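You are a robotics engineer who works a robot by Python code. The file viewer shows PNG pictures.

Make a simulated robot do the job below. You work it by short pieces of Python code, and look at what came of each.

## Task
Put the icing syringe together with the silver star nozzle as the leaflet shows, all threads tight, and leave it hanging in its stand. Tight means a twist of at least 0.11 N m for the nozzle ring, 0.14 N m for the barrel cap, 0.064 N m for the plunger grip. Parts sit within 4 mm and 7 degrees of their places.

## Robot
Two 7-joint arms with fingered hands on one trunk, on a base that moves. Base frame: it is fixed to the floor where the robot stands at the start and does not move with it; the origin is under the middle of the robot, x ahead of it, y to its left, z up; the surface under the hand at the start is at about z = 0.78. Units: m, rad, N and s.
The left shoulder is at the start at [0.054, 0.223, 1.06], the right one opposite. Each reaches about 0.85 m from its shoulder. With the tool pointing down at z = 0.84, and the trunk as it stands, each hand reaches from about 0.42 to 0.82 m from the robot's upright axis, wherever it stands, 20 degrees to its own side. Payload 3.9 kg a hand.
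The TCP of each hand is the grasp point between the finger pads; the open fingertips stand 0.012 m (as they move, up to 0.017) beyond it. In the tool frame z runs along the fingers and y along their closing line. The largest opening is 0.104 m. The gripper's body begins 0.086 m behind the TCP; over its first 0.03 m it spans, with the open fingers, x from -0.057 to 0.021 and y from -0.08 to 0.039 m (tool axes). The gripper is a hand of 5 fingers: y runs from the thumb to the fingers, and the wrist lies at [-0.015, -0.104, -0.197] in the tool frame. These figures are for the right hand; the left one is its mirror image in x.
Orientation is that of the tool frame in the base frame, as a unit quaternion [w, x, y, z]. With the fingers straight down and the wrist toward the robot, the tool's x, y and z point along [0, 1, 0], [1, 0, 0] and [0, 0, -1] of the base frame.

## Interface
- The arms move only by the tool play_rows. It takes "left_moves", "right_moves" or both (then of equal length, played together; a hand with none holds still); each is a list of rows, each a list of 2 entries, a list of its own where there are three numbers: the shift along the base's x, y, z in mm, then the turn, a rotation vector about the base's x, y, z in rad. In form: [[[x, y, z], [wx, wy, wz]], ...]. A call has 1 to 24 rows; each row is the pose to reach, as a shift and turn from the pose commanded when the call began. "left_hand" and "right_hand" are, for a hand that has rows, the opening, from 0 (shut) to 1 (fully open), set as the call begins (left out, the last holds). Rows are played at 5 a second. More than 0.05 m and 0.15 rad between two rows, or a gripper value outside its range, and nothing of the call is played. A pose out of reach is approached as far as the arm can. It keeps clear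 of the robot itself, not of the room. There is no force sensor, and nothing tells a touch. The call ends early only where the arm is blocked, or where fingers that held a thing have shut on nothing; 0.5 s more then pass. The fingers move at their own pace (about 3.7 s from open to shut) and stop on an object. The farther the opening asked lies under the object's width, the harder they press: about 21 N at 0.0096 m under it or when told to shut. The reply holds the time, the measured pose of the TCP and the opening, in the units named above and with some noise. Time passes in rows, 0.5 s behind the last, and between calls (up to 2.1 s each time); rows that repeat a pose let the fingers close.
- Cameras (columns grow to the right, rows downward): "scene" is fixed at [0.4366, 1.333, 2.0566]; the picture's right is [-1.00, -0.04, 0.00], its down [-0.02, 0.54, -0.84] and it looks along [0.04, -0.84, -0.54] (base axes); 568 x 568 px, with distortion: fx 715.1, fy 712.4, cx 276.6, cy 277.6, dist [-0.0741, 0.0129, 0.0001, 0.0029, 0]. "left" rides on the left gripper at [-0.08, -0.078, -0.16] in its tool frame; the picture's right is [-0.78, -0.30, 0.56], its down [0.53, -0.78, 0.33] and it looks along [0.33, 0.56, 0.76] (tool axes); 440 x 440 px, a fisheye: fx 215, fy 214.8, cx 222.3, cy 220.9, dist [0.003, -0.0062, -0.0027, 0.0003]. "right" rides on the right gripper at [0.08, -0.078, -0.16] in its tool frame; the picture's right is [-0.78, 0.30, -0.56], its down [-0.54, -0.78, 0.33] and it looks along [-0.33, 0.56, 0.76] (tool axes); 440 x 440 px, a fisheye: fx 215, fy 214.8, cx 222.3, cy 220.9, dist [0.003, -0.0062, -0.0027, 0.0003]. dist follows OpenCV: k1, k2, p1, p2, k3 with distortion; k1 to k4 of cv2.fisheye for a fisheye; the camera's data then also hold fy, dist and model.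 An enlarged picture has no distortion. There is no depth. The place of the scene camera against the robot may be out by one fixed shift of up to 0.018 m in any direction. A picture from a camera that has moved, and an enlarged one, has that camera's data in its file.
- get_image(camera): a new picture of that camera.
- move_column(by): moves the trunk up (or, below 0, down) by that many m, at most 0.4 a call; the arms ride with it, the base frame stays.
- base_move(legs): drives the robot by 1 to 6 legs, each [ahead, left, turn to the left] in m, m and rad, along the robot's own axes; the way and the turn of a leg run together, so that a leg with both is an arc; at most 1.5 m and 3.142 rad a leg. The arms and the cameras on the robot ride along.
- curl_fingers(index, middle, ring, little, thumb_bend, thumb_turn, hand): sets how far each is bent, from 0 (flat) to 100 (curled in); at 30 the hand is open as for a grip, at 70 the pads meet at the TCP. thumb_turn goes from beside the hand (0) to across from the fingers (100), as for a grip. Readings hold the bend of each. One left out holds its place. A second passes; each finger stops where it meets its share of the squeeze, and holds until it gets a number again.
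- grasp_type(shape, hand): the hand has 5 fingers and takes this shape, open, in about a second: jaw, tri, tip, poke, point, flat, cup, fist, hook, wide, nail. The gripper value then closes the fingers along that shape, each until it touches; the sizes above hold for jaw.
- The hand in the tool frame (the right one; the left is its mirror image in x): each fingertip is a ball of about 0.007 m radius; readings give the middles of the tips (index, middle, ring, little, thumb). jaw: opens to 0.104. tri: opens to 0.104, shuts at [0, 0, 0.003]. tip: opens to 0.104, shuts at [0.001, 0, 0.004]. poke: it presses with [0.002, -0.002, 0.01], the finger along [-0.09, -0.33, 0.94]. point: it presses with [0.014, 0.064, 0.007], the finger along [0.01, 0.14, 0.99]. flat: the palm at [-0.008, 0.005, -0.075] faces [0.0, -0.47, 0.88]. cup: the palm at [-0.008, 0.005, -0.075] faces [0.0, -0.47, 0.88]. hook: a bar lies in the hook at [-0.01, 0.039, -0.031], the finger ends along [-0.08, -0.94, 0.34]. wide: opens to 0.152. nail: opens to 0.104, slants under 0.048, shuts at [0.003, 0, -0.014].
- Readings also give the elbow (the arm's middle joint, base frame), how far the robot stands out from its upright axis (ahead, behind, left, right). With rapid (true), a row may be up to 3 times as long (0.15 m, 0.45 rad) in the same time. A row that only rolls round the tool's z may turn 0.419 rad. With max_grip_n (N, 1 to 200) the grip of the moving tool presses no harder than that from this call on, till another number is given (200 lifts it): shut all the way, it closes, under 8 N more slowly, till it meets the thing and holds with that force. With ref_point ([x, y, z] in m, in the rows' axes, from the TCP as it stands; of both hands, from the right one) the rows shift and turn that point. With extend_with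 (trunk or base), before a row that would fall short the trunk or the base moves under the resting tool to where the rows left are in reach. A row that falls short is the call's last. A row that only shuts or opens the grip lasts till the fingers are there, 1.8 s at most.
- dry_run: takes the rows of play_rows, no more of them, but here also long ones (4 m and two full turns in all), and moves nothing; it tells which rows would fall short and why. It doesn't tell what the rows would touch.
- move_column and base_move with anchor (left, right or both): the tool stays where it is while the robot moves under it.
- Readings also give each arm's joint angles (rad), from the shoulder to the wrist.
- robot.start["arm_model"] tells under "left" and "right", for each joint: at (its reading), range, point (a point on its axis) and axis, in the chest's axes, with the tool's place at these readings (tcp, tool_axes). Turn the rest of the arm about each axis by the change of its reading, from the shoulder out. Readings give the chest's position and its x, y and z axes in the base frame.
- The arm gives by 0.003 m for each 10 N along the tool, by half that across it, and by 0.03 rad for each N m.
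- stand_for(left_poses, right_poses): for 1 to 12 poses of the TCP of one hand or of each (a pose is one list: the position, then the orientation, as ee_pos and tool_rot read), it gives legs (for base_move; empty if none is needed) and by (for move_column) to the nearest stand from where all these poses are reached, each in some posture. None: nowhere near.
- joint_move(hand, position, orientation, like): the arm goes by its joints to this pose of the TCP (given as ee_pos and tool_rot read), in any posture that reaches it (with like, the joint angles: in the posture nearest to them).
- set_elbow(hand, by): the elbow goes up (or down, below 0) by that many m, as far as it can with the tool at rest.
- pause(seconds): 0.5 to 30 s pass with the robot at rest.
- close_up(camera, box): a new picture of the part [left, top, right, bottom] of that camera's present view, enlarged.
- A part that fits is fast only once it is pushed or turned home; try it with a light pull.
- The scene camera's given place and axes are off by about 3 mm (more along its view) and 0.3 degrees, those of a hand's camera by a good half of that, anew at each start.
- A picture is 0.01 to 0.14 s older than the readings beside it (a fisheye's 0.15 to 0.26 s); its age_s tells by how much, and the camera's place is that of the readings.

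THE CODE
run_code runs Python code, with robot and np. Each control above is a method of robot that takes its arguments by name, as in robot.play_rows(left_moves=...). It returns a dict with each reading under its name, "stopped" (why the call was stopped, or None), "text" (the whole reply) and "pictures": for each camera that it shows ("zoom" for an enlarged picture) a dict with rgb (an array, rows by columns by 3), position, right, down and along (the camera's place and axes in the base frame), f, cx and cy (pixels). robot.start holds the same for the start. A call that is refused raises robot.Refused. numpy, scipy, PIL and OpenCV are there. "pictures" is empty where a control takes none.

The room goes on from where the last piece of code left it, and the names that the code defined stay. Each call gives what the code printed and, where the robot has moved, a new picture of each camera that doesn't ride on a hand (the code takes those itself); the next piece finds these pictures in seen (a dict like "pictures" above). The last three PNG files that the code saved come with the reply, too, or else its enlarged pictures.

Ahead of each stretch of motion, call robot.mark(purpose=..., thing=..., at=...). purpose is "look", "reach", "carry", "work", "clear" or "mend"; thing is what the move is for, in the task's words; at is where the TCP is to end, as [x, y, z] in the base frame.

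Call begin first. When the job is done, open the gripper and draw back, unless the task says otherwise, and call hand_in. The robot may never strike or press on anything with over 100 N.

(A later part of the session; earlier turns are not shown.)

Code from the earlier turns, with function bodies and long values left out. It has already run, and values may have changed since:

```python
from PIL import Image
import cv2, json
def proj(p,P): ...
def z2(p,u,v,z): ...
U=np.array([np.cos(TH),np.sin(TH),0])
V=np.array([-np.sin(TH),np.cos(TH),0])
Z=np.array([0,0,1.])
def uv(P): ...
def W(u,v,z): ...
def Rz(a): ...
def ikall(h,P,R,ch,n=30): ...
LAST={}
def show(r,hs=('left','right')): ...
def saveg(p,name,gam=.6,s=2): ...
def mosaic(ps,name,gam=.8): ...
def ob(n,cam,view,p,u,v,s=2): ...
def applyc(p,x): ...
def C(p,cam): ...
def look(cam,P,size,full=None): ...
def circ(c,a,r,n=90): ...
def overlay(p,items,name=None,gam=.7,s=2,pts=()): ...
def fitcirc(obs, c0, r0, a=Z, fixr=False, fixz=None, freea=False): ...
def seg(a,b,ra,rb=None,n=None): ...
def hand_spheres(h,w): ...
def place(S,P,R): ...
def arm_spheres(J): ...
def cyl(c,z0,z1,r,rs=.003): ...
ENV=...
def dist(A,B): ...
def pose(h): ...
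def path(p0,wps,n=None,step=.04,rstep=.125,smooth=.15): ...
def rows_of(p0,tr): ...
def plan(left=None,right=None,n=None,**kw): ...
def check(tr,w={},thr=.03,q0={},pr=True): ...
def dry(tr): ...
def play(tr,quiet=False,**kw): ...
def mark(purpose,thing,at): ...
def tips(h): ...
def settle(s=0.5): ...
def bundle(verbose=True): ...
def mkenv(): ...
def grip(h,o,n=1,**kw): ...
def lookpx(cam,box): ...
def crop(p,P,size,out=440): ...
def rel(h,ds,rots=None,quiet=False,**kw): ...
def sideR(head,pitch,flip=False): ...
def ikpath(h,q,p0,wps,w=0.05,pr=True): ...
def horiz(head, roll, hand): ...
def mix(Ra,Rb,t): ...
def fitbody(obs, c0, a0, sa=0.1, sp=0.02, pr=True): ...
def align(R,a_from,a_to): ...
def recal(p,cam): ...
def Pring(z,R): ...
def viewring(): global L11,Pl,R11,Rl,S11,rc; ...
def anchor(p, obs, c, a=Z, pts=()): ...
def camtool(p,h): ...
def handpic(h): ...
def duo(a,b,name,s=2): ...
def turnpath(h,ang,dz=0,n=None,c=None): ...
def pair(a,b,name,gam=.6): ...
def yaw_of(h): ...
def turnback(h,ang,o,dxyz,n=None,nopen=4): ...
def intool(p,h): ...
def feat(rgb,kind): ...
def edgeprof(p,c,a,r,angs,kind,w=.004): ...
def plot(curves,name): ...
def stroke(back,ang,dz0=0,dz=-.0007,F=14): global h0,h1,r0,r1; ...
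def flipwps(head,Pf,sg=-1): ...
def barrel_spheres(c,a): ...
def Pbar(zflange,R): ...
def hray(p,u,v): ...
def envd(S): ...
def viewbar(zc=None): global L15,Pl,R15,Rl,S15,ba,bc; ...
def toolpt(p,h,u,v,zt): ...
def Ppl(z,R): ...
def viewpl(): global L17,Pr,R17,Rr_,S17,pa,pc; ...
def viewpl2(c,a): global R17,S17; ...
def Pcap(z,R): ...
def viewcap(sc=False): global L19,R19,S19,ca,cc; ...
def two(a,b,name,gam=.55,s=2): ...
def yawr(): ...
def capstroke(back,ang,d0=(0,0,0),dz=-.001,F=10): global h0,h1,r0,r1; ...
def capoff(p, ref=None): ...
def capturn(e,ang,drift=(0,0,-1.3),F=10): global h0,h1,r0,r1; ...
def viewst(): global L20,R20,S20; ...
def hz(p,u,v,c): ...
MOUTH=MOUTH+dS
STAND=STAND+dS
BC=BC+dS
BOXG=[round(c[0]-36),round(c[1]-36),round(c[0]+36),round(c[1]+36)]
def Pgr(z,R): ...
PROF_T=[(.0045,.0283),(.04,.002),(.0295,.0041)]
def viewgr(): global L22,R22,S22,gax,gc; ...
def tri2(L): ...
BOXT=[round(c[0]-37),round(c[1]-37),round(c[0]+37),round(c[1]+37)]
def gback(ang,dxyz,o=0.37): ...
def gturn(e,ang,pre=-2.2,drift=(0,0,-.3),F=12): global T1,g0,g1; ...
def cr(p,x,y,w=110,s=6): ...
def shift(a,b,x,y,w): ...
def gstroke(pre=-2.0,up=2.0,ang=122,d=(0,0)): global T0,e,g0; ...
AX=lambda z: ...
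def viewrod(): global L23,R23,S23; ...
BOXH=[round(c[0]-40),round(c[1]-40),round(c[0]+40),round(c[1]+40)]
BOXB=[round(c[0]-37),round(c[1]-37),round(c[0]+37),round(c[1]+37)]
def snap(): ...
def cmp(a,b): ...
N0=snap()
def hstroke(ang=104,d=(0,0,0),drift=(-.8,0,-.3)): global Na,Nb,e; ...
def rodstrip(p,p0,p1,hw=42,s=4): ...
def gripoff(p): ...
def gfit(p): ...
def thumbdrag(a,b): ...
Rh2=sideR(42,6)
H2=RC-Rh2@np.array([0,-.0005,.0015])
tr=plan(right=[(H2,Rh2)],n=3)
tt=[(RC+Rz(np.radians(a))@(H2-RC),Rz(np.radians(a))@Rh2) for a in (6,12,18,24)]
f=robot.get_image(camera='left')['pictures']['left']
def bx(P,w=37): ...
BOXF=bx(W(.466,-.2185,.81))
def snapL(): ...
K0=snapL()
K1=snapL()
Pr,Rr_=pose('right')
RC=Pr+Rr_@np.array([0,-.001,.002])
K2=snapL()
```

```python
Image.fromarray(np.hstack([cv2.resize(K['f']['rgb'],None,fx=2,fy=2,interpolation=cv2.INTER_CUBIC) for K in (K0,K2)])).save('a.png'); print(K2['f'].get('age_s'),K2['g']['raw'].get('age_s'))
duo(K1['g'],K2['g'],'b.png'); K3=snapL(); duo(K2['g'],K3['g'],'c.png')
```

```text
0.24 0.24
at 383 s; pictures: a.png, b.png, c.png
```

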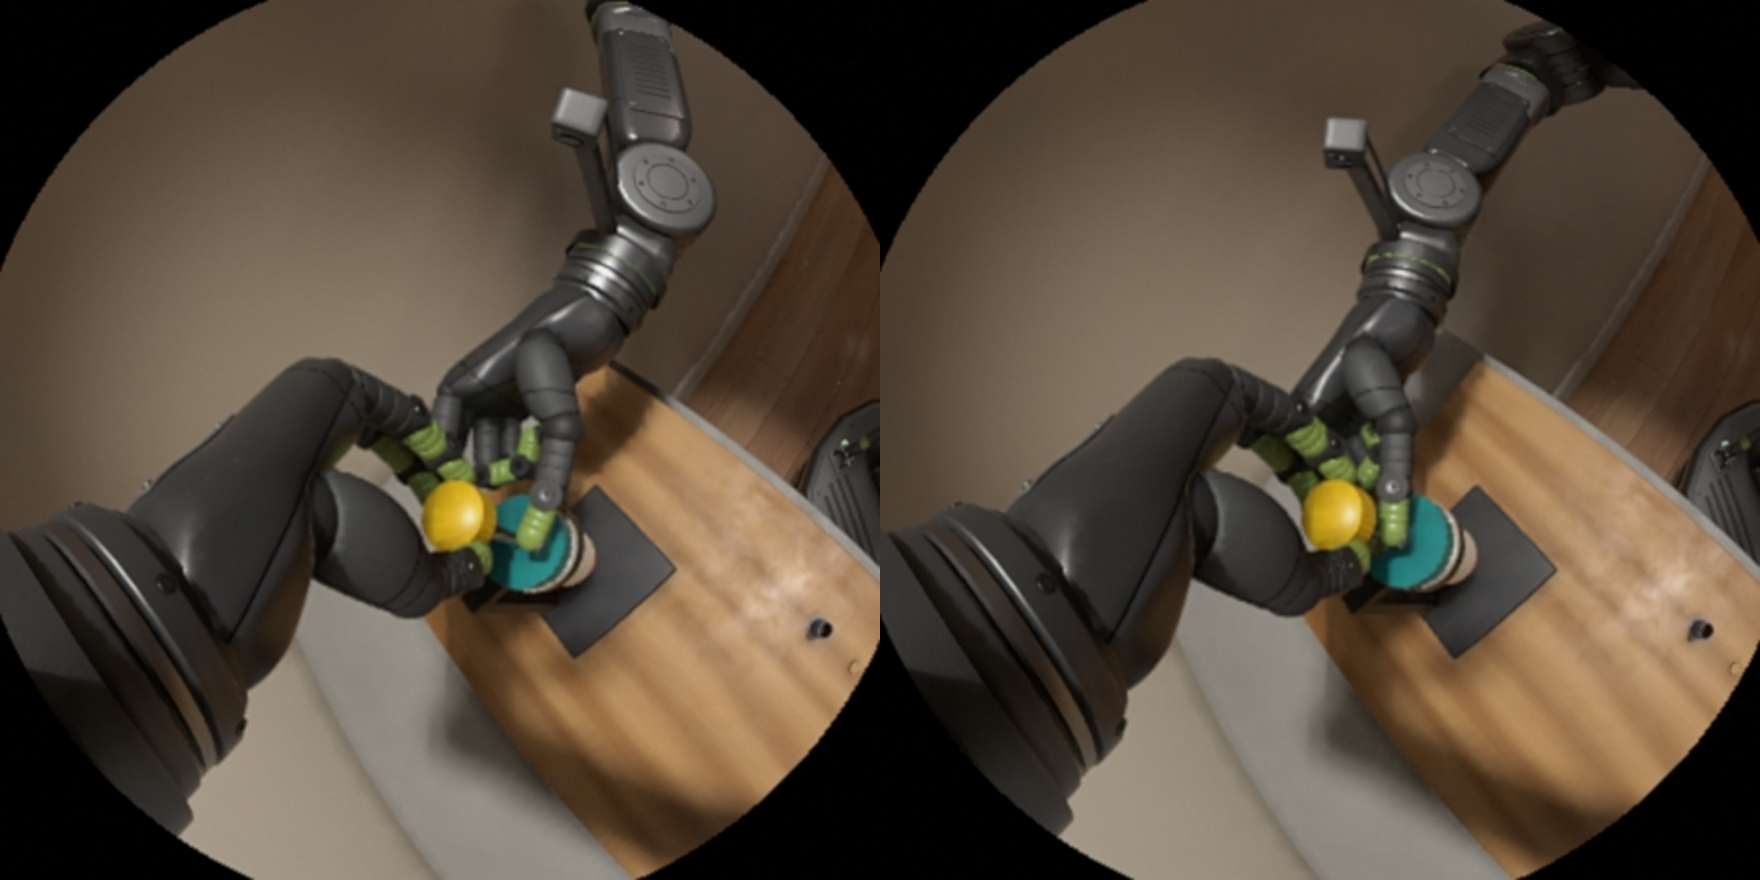

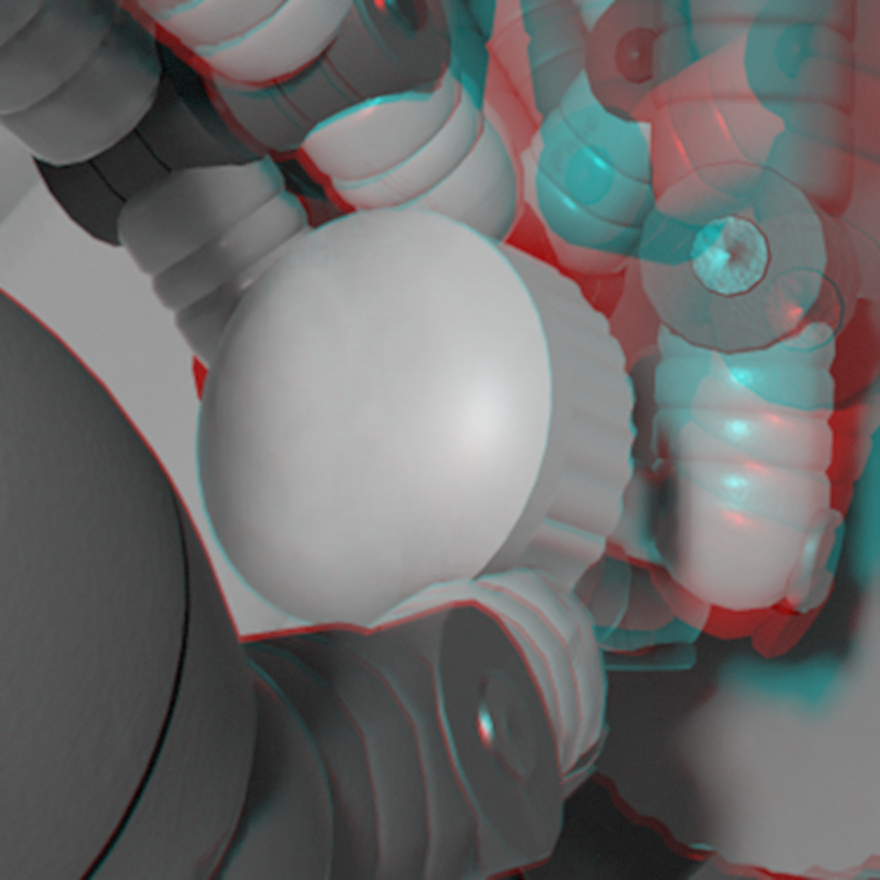

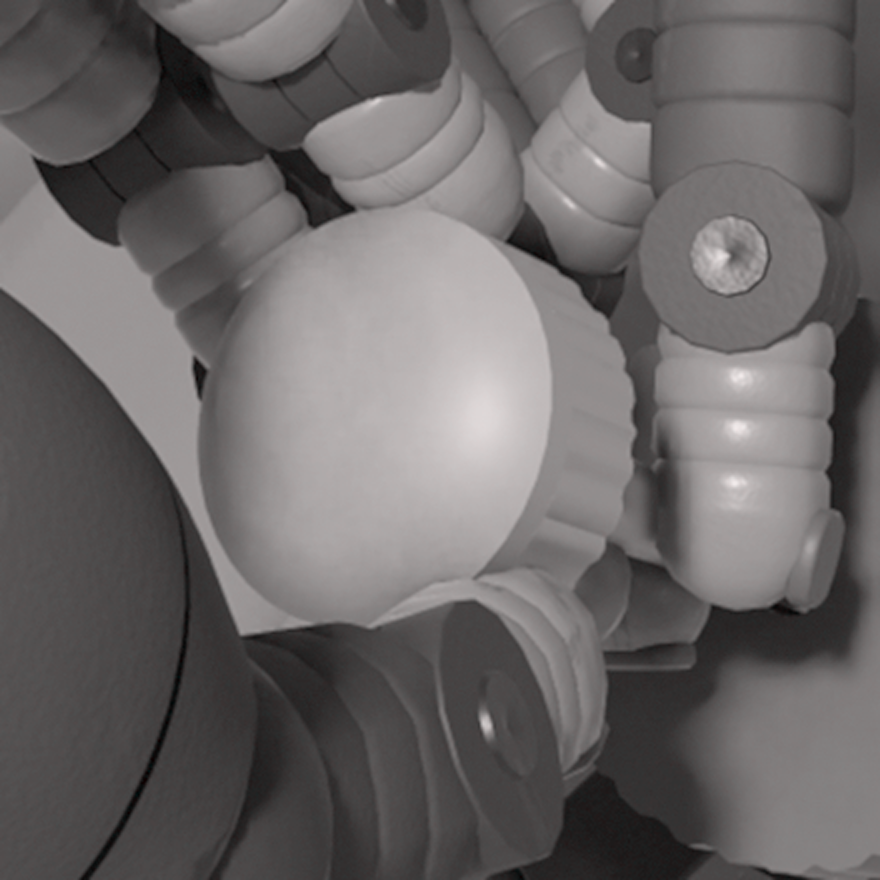

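```python
def cammove(A,B,pts):
    g=lambda K: cv2.GaussianBlur(cv2.resize(np.log(K['f']['rgb'].astype(np.float32).mean(2)+8),None,fx=2,fy=2,interpolation=cv2.INTER_CUBIC),(0,0),1.5)
    a,b=g(A),g(B); a-=cv2.GaussianBlur(a,(0,0),6); b-=cv2.GaussianBlur(b,(0,0),6); gy,gx=np.gradient((a+b)/2); p=C(A['f'],'left'); T=A['pl'][0]; rows=[]; rhs=[]
    for u,v,z in pts:
        X=z2(p,u,v,z); s=np.s_[v-10:v+11,u-10:u+11]; G=np.c_[gx[s].ravel(),gy[s].ravel()]; J=np.zeros((2,6)); x0=proj(p,X)[0]*2
        for k,ax_ in enumerate((U,V,Z)):
            J[:,k]=proj(p,X-ax_*1e-3)[0]*2-x0; J[:,3+k]=proj(p,X-np.cross(ax_*1e-3,X-T))[0]*2-x0
        rows.append(G@J); rhs.append((a[s]-b[s]).ravel())
    M=np.vstack(rows); y=np.concatenate(rhs); x=np.linalg.lstsq(M,y,rcond=None)[0]; sd=np.sqrt(np.diag(np.linalg.inv(M.T@M))*np.var(y-M@x)*25); print('mm',x[:3].round(2),'mrad',x[3:].round(2),'sd',sd.round(2))
pts=[(820,629,.81),(853,667,.79),(845,445,.15),(838,460,.15),(870,405,.15),(810,470,.15),(840,520,.15),(800,205,0.03),(760,275,.03),(720,340,.03),(740,450,.785),(790,495,.785),(850,555,.785),(520,760,.79),(590,835,.79),(460,670,.79),(330,700,.78),(400,820,.78),(790,590,.79),(770,370,0),(830,300,0)]
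cammove(K0,K1,pts); cammove(K1,K2,pts); cammove(K0,K2,pts)
```

```text
mm [-0.12 -0.59 -0.25] mrad [0.62 0.25 1.68] sd [0.09 0.1  0.19 0.35 0.15 0.43]
mm [ 0.5  -0.11 -0.03] mrad [ 0.43 -1.25  2.3 ] sd [0.09 0.1  0.19 0.34 0.15 0.43]
mm [ 0.34 -0.66 -0.24] mrad [ 0.84 -1.06  3.81] sd [0.13 0.14 0.26 0.48 0.2  0.61]
at 383 s; pictures: none, as the robot has not moved
```

```python
Pr,Rr_=pose('right'); AXN=W(.5655,-.4258,0); Rb=sideR(44,10); Gb=AXN+Z*.919-Rb[:,2]*.003
dS=AXN-np.r_[MOUTH[:2],0]; MOUTH=MOUTH+dS; STAND=STAND+dS; BC=BC+dS
for k in ('standring','post','rod','barrel','cap'): ENV[k]=ENV[k]+np.r_[dS,0]
Rm=mix(Rr_,Rb,.4); wr=[(Pr-Rm[:,2]*.055,Rm,.025),(Gb-Rb[:,2]*.055,Rb,.035),(Gb,Rb,.014)]
trr=[(Pr,Rr_)]*3+path((Pr,Rr_),wr); check({'right':trr},{'right':.056}); dry({'right':trr})
mark('reach','barrel',Gb); play({'right':trr},right_hand=0.54); K4=snapL(); cammove(K2,K4,pts); cammove(K0,K4,pts); print(K4['yl'])
Rg4=look('right',AX(1.043),.055); overlay(Rg4,[],'a.png',gam=.55)
R21=look('right',MOUTH-Z*.025,.13); overlay(intool(R21,'right'),[(np.array([0,0,.003]),pose('right')[1].T@Z,[(0,.0225),(.064,.0283),(.045,.029)])],'b.png'); S21=look('scene',MOUTH-Z*.03,.19); overlay(S21,[(MOUTH,Z,PROF_T[:1])],'c.png',s=1.6)
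```

```text
rows 14 ikerr 0.0000 {('right', 'standring'): (0.0059, 13), ('right', 'post'): (0.0178, 13), ('right', 'rod'): (0.022, 2), ('right', 'barrel'): (0.0037, 13), ('right', 'cap'): (0.0042, 2), 'LR': (0.0169, 2)} {'right': [0.8, 0.73, -0.74, 1.88, 0.65, -0.43, 1.79]}
every row is in reach
right fingertips at the last pose, as now bent (base frame): [[0.368, -0.611, 0.927], [0.365, -0.613, 0.908], [0.296, -0.629, 0.906], [0.289, -0.631, 0.895], [0.361, -0.598, 0.919]]
t 387.8 stopped None
right uv [ 0.5632 -0.426   0.9188] z [ 0.707  0.687 -0.17 ] y [ 0.697 -0.717  0.003] w 0.0561 q [1.735, 0.871, -1.981, 1.88, 2.482, 0.449, 0.532] elb [ 0.093 -0.602  1.059] bend [48.0, 48.0, 95.0, 96.0, 50.0, 100.0]
 err mm [-0.2  1.8 -0.7] mrad [ 1. -4.  4.]
mm [-0.26  0.13  0.1 ] mrad [ 0.64 -0.34 -1.48] sd [0.1  0.11 0.2  0.36 0.15 0.46]
mm [ 0.09 -0.53 -0.16] mrad [ 1.49 -1.35  2.3 ] sd [0.09 0.1  0.18 0.33 0.14 0.41]
-108.8571968057824
at 388 s; pictures: scene, a.png, b.png, c.png
```

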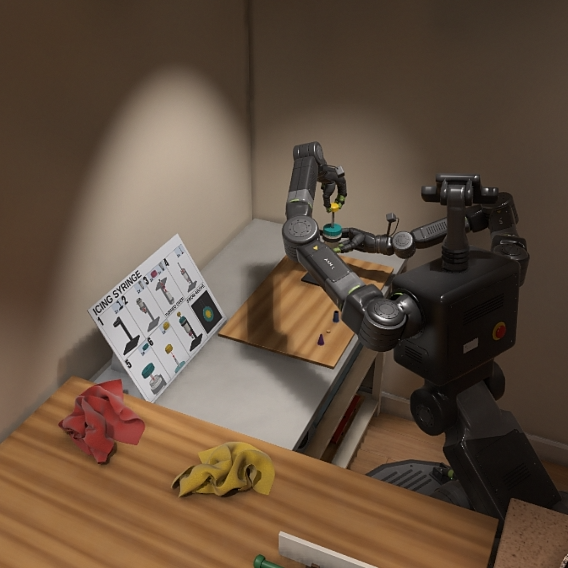

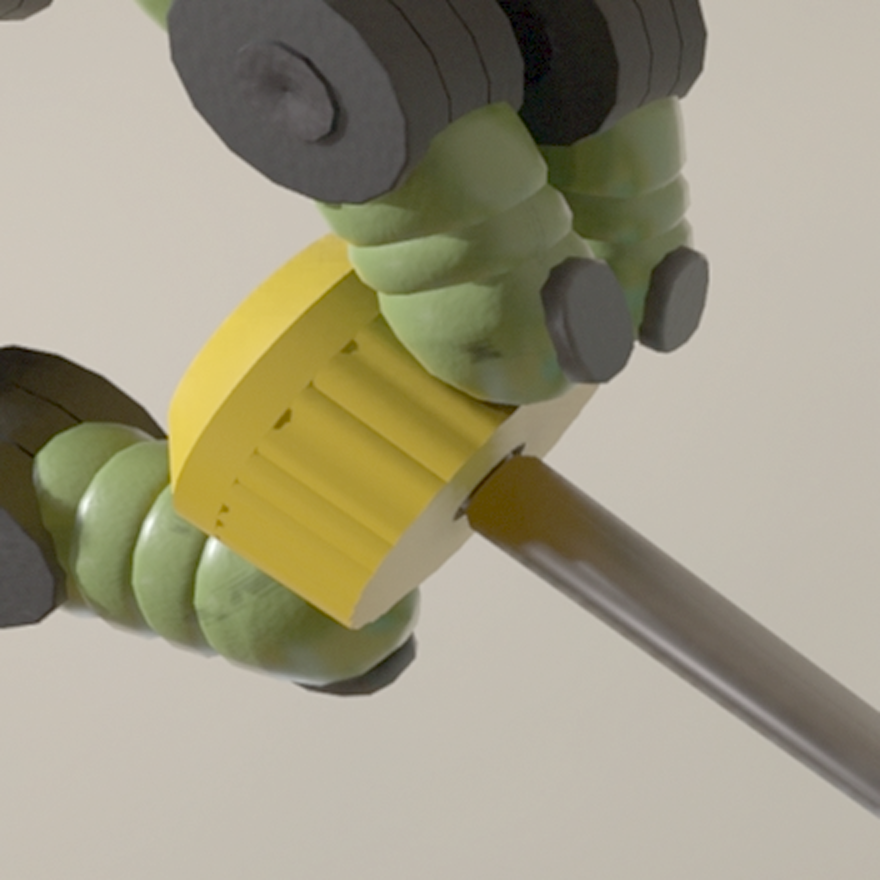

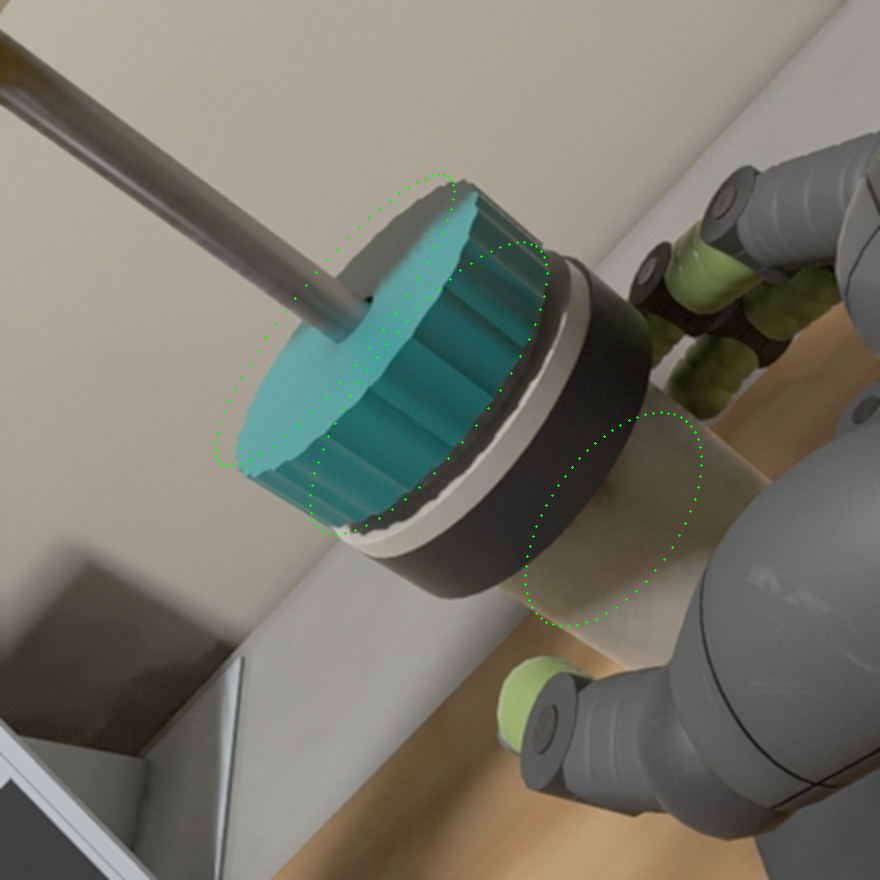

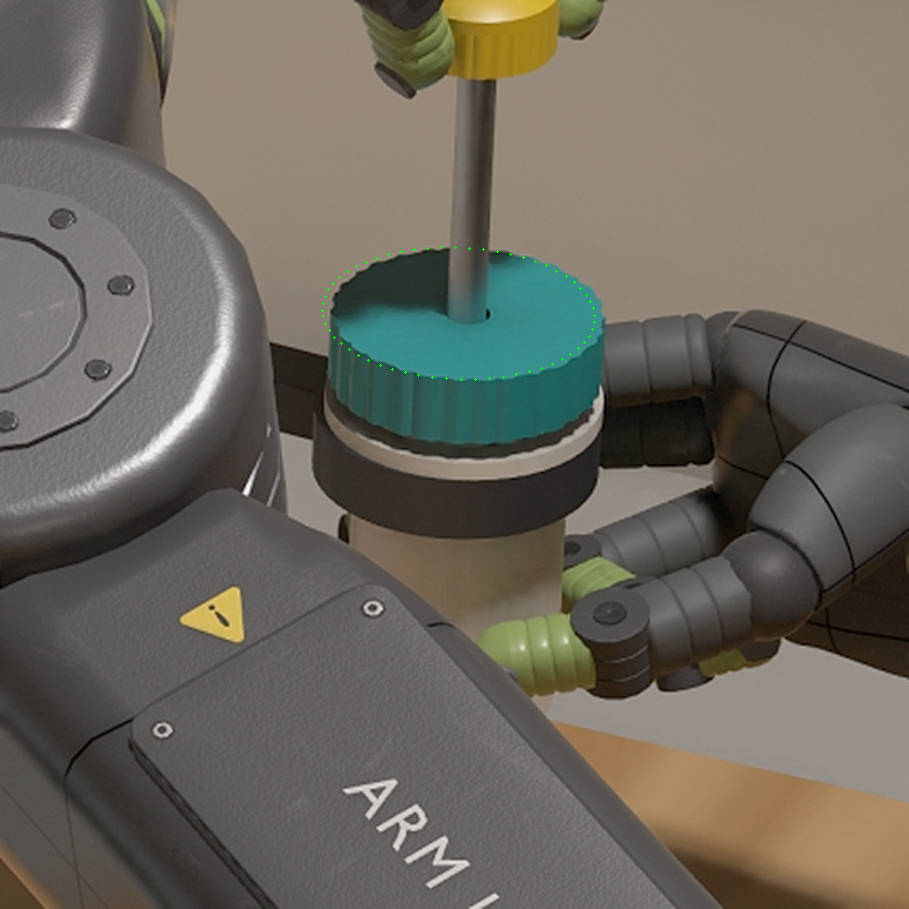

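```python
ims=[lookpx('right',[round(x) for x in np.r_[proj(C(robot.get_image(camera='right')['pictures']['right'],'right'),AX(1.041))[0]-37,proj(C(robot.get_image(camera='right')['pictures']['right'],'right'),AX(1.041))[0]+37]])]
Image.fromarray(cr(Rg4,495,485,150,6)).save('a.png')
Pr,Rr_=pose('right'); q_=intool(R21,'right')
cb,ab=fitbody([(q_,0,.0283,[(237,460),(245,474),(465,180),(478,195),(330,428),(415,333),(270,365),(400,215)]),(q_,-.019,.029,[(335,530),(365,546),(568,262),(572,290),(500,440)])],Rr_.T@(AX(.983)-Pr),Rr_.T@Z,sa=.01,pr=False); print('right axis at x=0',(cb-ab*cb[0]/ab[0]).round(4),uv(Pr+Rr_@cb),uv(Rr_@ab))
overlay(q_,[(cb,ab,[(0,.0283),(-.019,.029),(-.06,.0225),(-.07,.0225),(.03,.0041),(.05,.0041)])],'b.png')
```

```text
right axis at x=0 [-0.     -0.001  -0.0012] [ 0.5617 -0.4262  0.9798] [-0.0003 -0.0007  1.    ]
at 388 s; pictures: a.png, b.png
```

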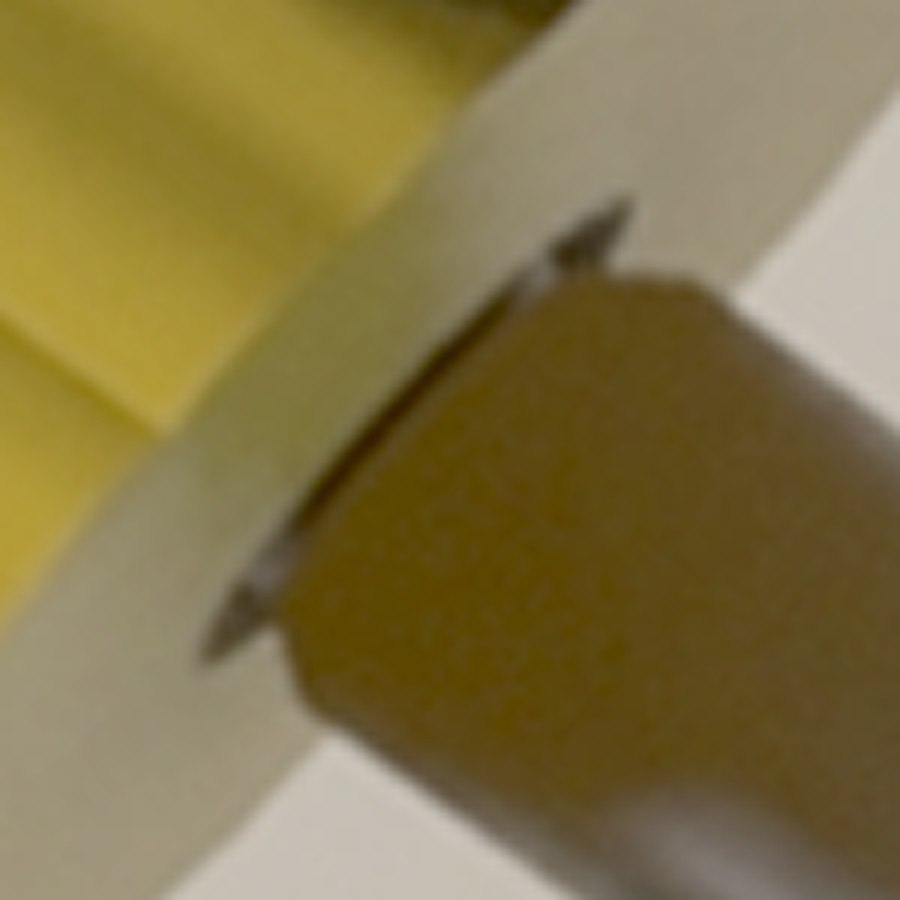

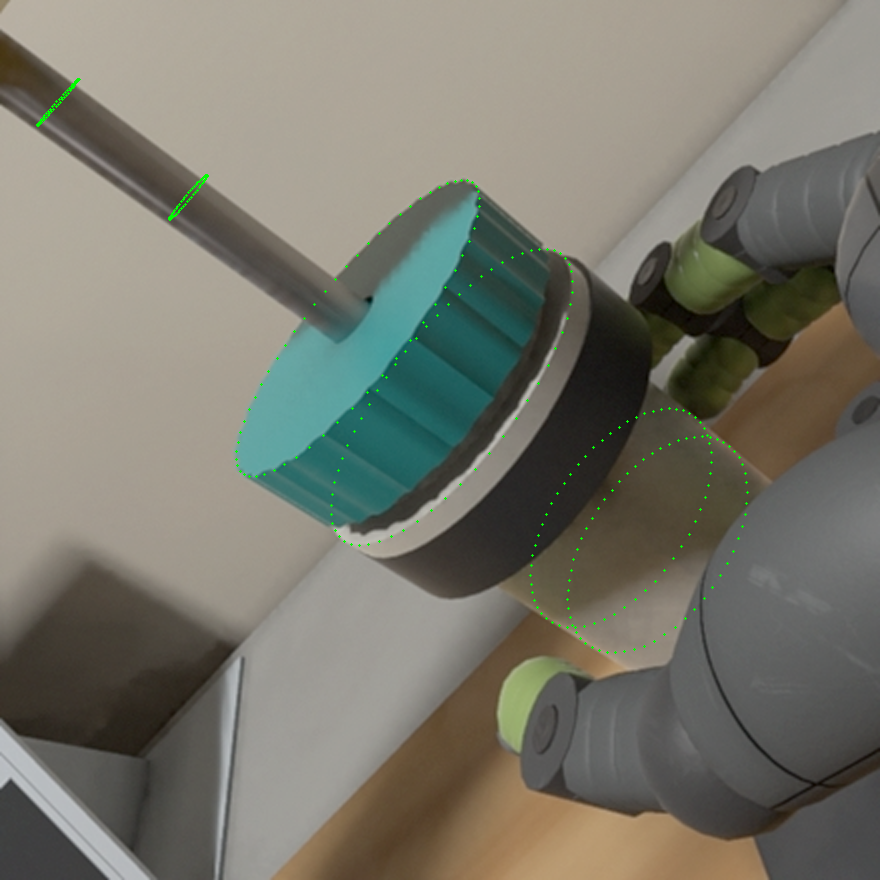

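```python
Pl,Rl=pose('left'); Gr=Pr+Rr_@np.array([0,-.0007,-.003]); tl=path((Pl,Rl),[(Pl-Z*.0345,Rl)],n=6)
mark('work','plunger',tl[-1][0])
play({'left':tl,'right':[(Gr,Rr_)]*6},right_hand=0,max_grip_n=20); print(np.array(LAST['right_fingertips'])[[0,1,4]].tolist())
T0=lookpx('right',BOXT); overlay(T0,[],'a.png',gam=.55); S22=crop(look('scene',MOUTH+Z*.02,.15),MOUTH+Z*.02,.12); overlay(S22,[(MOUTH,Z,PROF_T[:1]+[(.0302,.0162),(.0437,.0162)])],'c.png')
```

```text
t 390.0 stopped None
left uv [ 0.5631 -0.4255  1.0198] z [-0.002 -0.    -1.   ] y [-0.323 -0.946  0.001] w 0.0216 q [1.88, 0.077, -1.264, 0.887, 1.82, -1.354, -0.532] elb [ 0.527 -0.055  1.119] bend [61.0, 62.0, 100.0, 100.0, 60.0, 100.0]
right uv [ 0.5609 -0.4272  0.9207] z [ 0.707  0.687 -0.171] y [ 0.697 -0.717 -0.   ] w 0.037 q [1.737, 0.881, -1.981, 1.887, 2.48, 0.443, 0.532] elb [ 0.092 -0.605  1.056] bend [55.0, 54.0, 100.0, 100.0, 55.0, 100.0]
 err mm [-1.2  1.1  1.3] mrad [ 0. -0.  0.]
 err mm [0.3 0.4 1.4] mrad [ 2.  3. -1.]
[[0.0088, 0.0272, 0.0036], [-0.0079, 0.0269, 0.0037], [0.0008, -0.0261, 0.0028]]
at 390 s; pictures: scene, a.png, c.png
```

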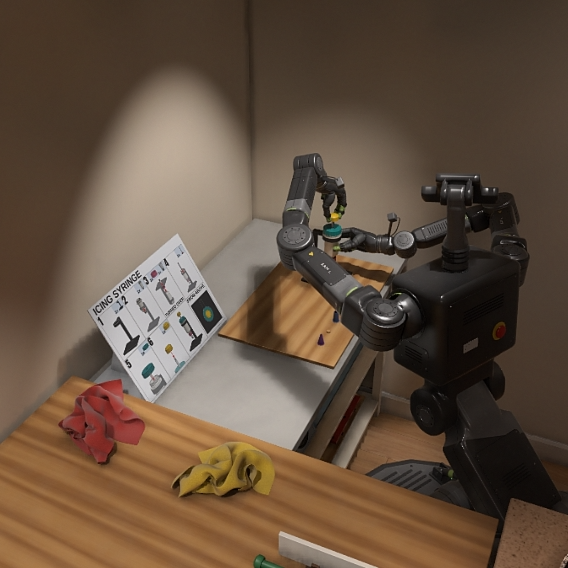

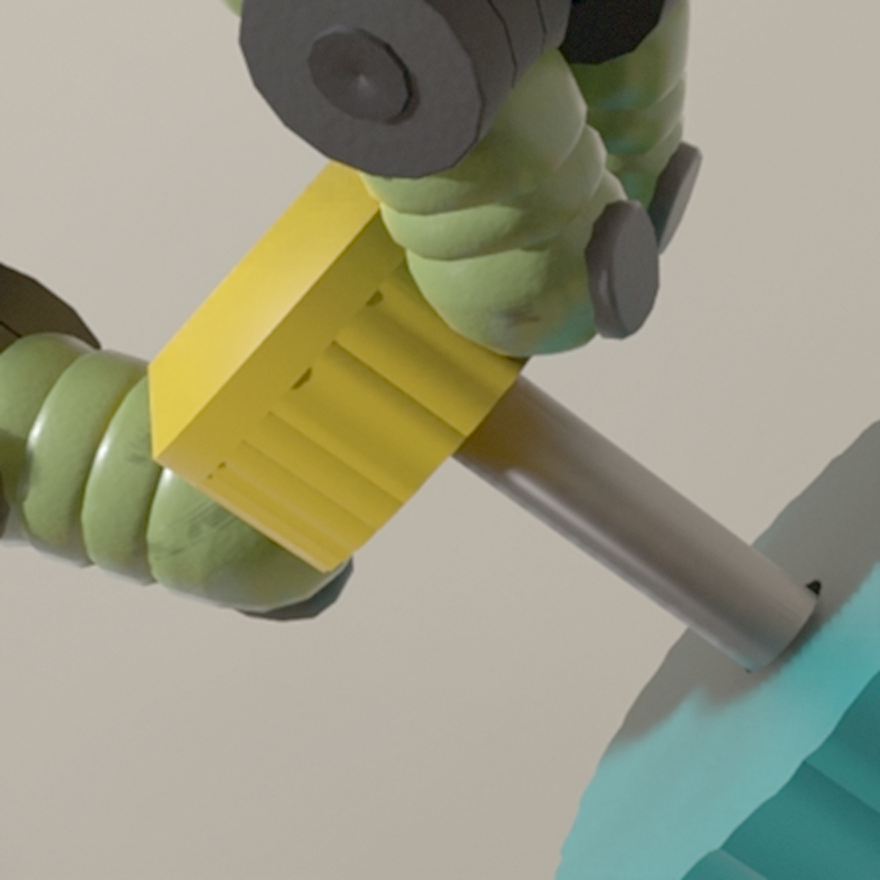

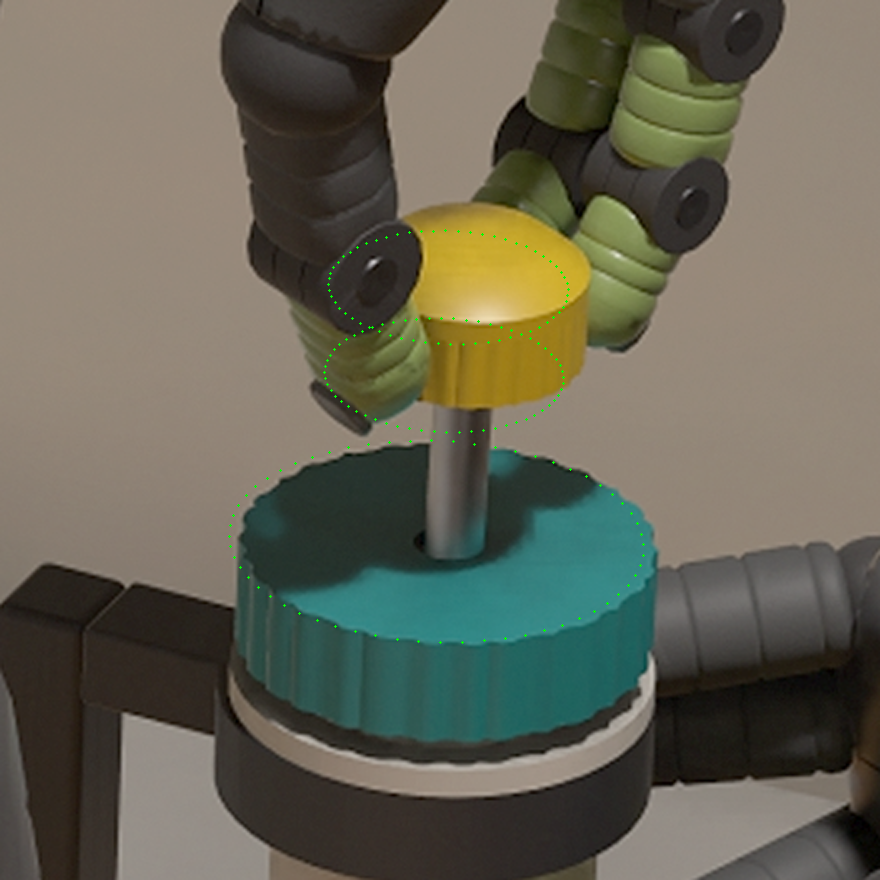

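```python
rel('left',[(.5,.1,-2),(.9,.2,-3.5)],quiet=True)
gback(108,(0,0,1.0)); g0=lookpx('left',BOXG); e=gripoff(g0); T0=lookpx('right',BOXT)
two(N0['g'],g0,'a.png',s=1.5); overlay(T0,[],'b.png',gam=.55)
```

```text
t 394.2 stopped None
left uv [ 0.5645 -0.4248  1.018 ] z [ 0.001  0.002 -1.   ] y [ 1.    -0.017  0.001] w 0.038 q [2.098, -0.134, -1.63, 1.005, 1.288, -1.709, 1.578] elb [ 0.473 -0.106  1.178] bend [54.0, 55.0, 95.0, 96.0, 55.0, 100.0]
 err mm [1.3 0.8 1.1] mrad [ 2. -1. -3.]
px [-16. -10.] score 0.93 tool [1.  1.4 0. ] uv mm [1.5 1.  0. ]
 net [0.3 1.5 0. ]
at 394 s; pictures: scene, a.png, b.png
```

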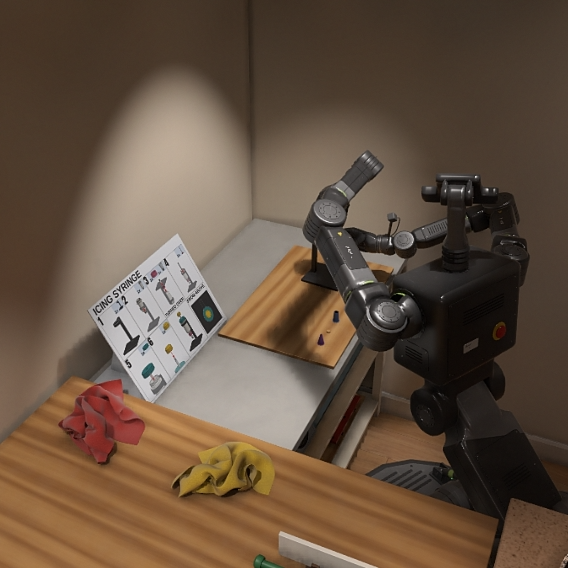

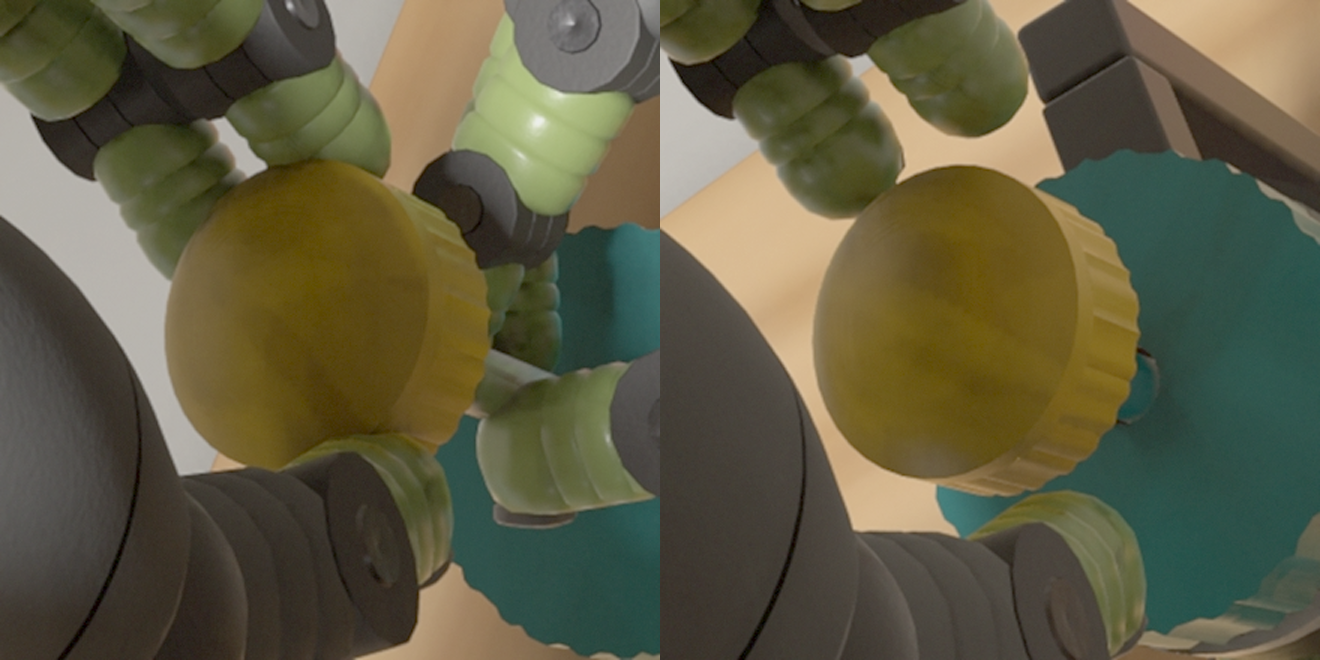

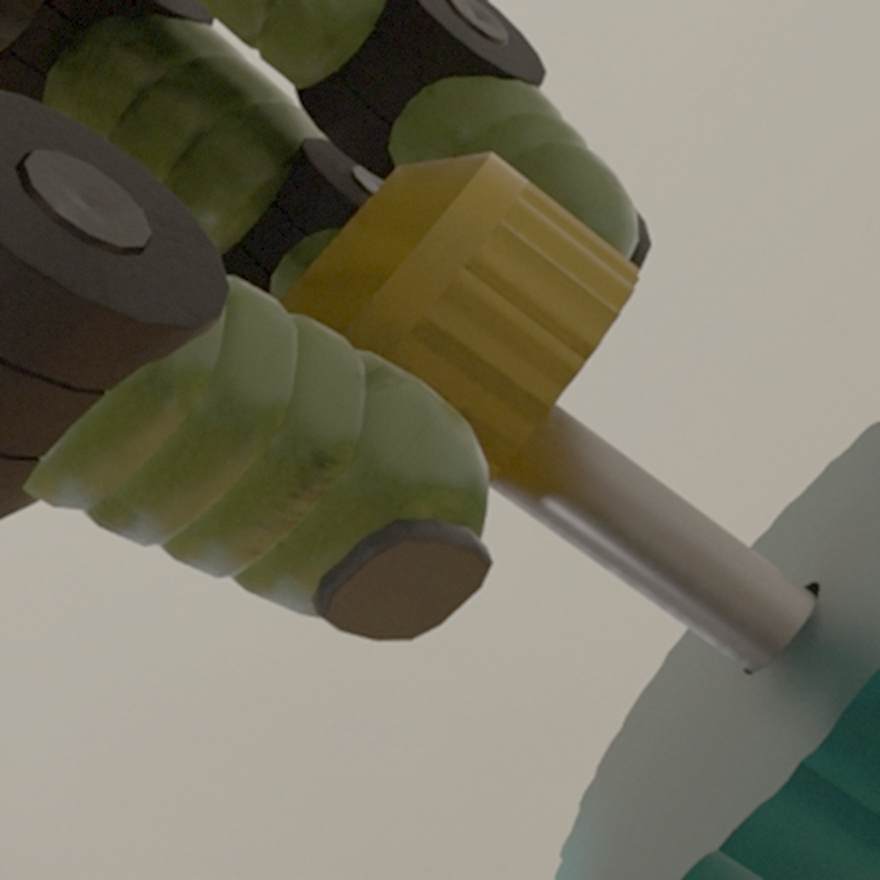

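```python
mark('work','plunger grip',pose('left')[0])
rel('left',[(-.2,.5,1.2)]*4,left_hand=0,max_grip_n=22,quiet=True)
Pl,Rl=pose('left'); t=[(Pl-Z*.0025,Rl),(Pl-Z*.005,Rl)]+[(P-Z*.005,R) for P,R in turnpath('left',-60,dz=-.0003,n=7)['left']]
def snapT(): return dict(g=lookpx('left',BOXG),h=lookpx('right',BOXT),b=lookpx('right',BOXB),yr=yawr(),yl=yaw_of('left'),tl=np.array(LAST['left_fingertips'])[[0,1,4]],tr=np.array(LAST['right_fingertips'])[[0,1,4]],pl=pose('left'),pr=pose('right'))
Q0=snapT(); play({'left':t}); Q1=snapT(); cmp(Q0,Q1)
```

```text
t 397.8 stopped None
left uv [ 0.5631 -0.4246  1.017 ] z [ 0.004 -0.003 -1.   ] y [ 0.49  -0.872  0.004] w 0.0181 q [1.979, 0.162, -1.456, 1.269, 1.391, -1.255, 0.632] elb [ 0.533 -0.03   1.149] bend [63.0, 63.0, 100.0, 100.0, 60.0, 100.0]
 err mm [0.3 0.8 4.5] mrad [-3. -4.  6.]
right heading 44.18 44.18 left yaw -1.00 -60.66
[[-0.0093, 0.0158, 0.0056], [0.008, 0.0167, 0.0049], [-0.0003, -0.0221, 0.003]] [[-0.0101, 0.0154, 0.0055], [0.0095, 0.0159, 0.0044], [-0.0019, -0.0206, 0.0022]]
[[0.0088, 0.0272, 0.0036], [-0.0079, 0.0269, 0.0037], [0.0008, -0.0261, 0.0028]] [[0.0074, 0.0259, 0.0033], [-0.0079, 0.0269, 0.0037], [0.0006, -0.0273, 0.0035]]
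right rot mrad [-1.7 -2.6  0.5] shift [ 0.1 -0.2  0.4]
background px [0.   0.75] 0.994 azimuth mrad 0.3
at 398 s; pictures: scene, a.png, b.png, c.png
```

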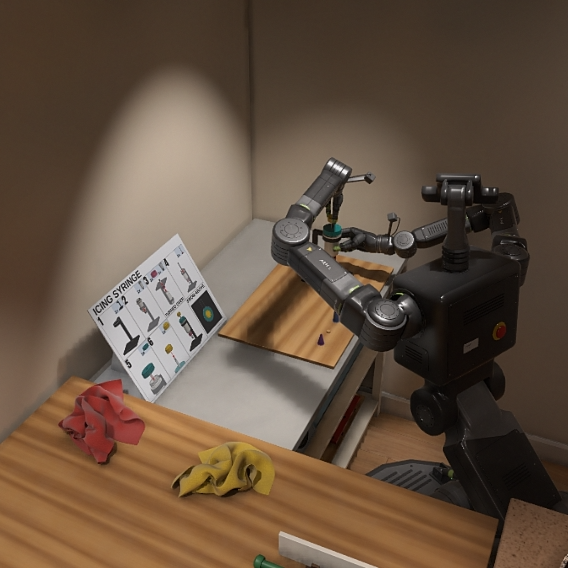

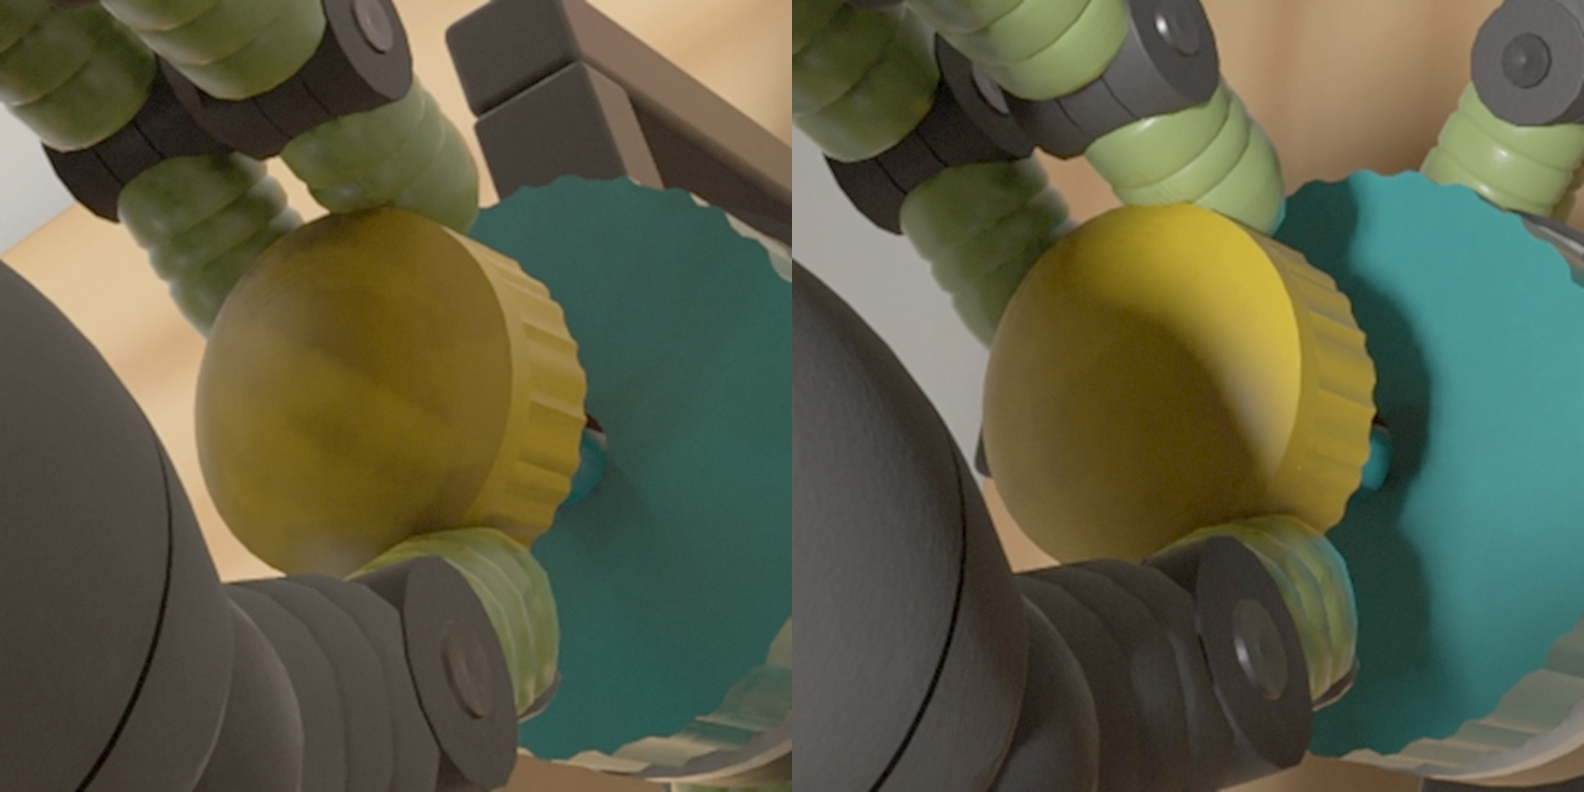

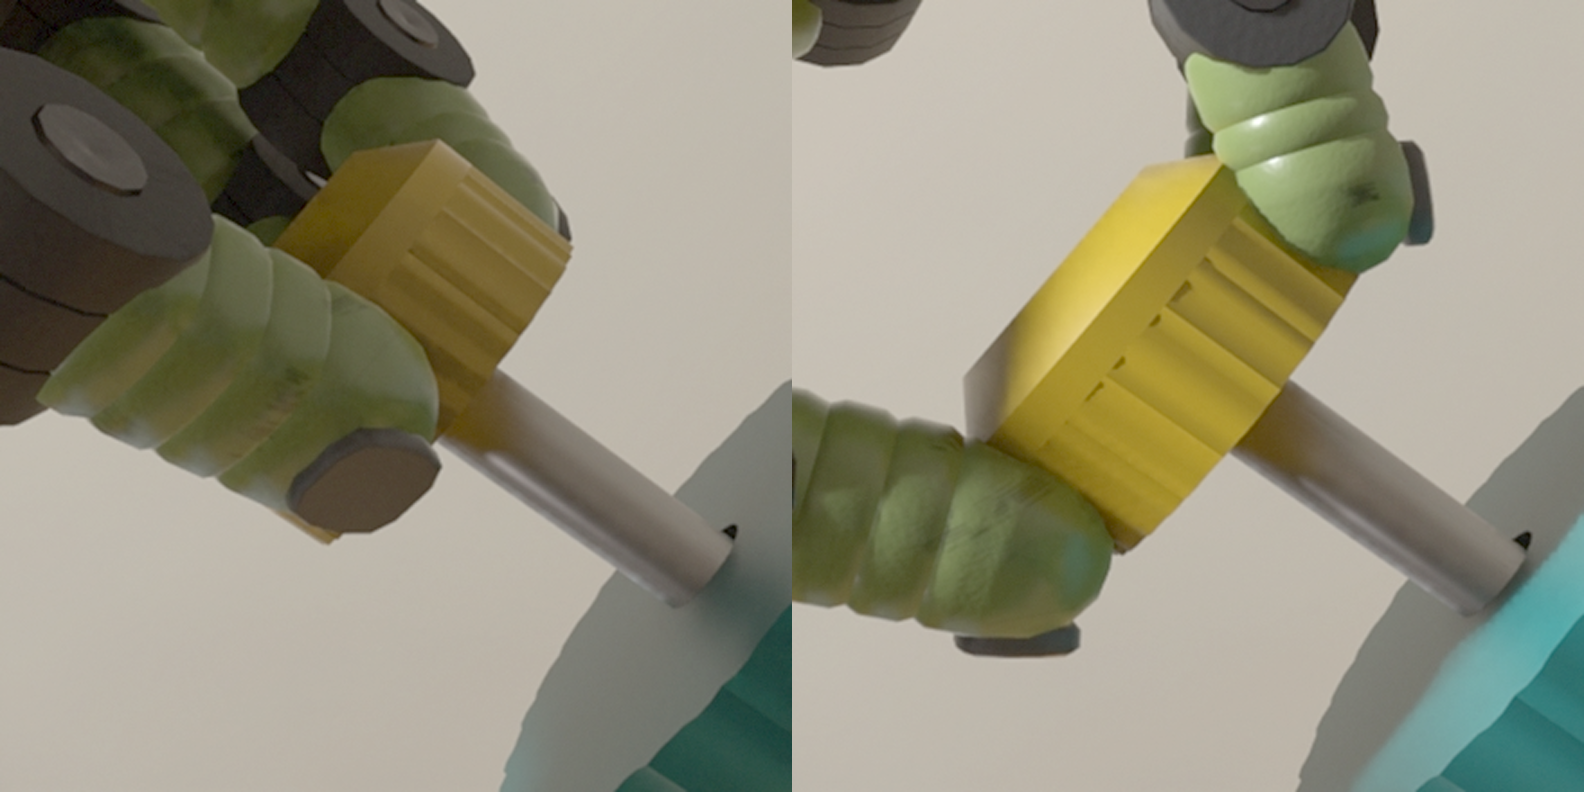

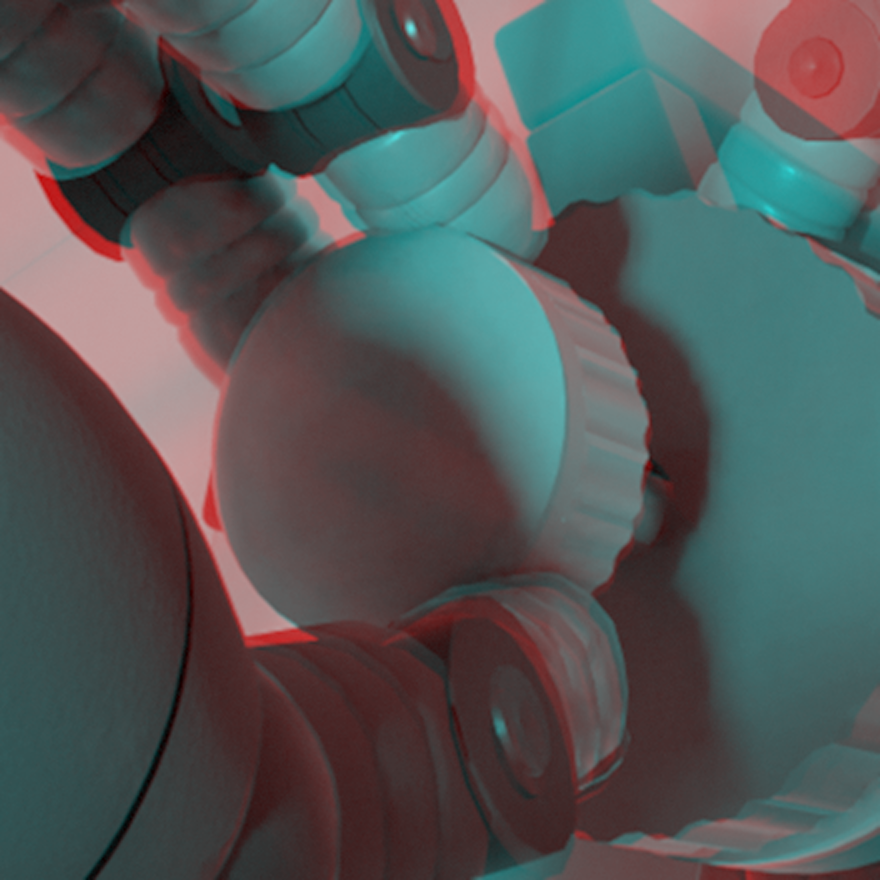

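```python
play(turnpath('left',-55,dz=-.0005,n=6)); Q2=snapT(); cmp(Q1,Q2); J0=snapL()
Image.fromarray(cv2.resize(J0['f']['rgb'],None,fx=2,fy=2,interpolation=cv2.INTER_CUBIC)).save('c.png')
```

```text
t 399.4 stopped None
left uv [ 0.5623 -0.4254  1.0174] z [ 0.002 -0.004 -1.   ] y [-0.431 -0.902  0.003] w 0.0178 q [1.854, 0.038, -1.197, 0.803, 1.815, -1.428, -0.688] elb [ 0.519 -0.069  1.11 ] bend [63.0, 63.0, 100.0, 100.0, 60.0, 100.0]
 err mm [-0.8 -0.9  0.9] mrad [ 0. -2.  2.]
right heading 44.18 44.18 left yaw -60.66 -115.54
[[-0.0101, 0.0154, 0.0055], [0.0095, 0.0159, 0.0044], [-0.0019, -0.0206, 0.0022]] [[-0.0095, 0.0144, 0.0045], [0.0095, 0.0159, 0.0044], [0.0002, -0.0211, 0.0026]]
[[0.0074, 0.0259, 0.0033], [-0.0079, 0.0269, 0.0037], [0.0006, -0.0273, 0.0035]] [[0.0085, 0.0275, 0.0041], [-0.0079, 0.0269, 0.0037], [0.0006, -0.0273, 0.0035]]
right rot mrad [0. 0. 0.] shift [-0.   0.1  0. ]
background px [-1.25  2.  ] 0.968 azimuth mrad 1.0
at 399 s; pictures: scene, a.png, b.png, c.png
```

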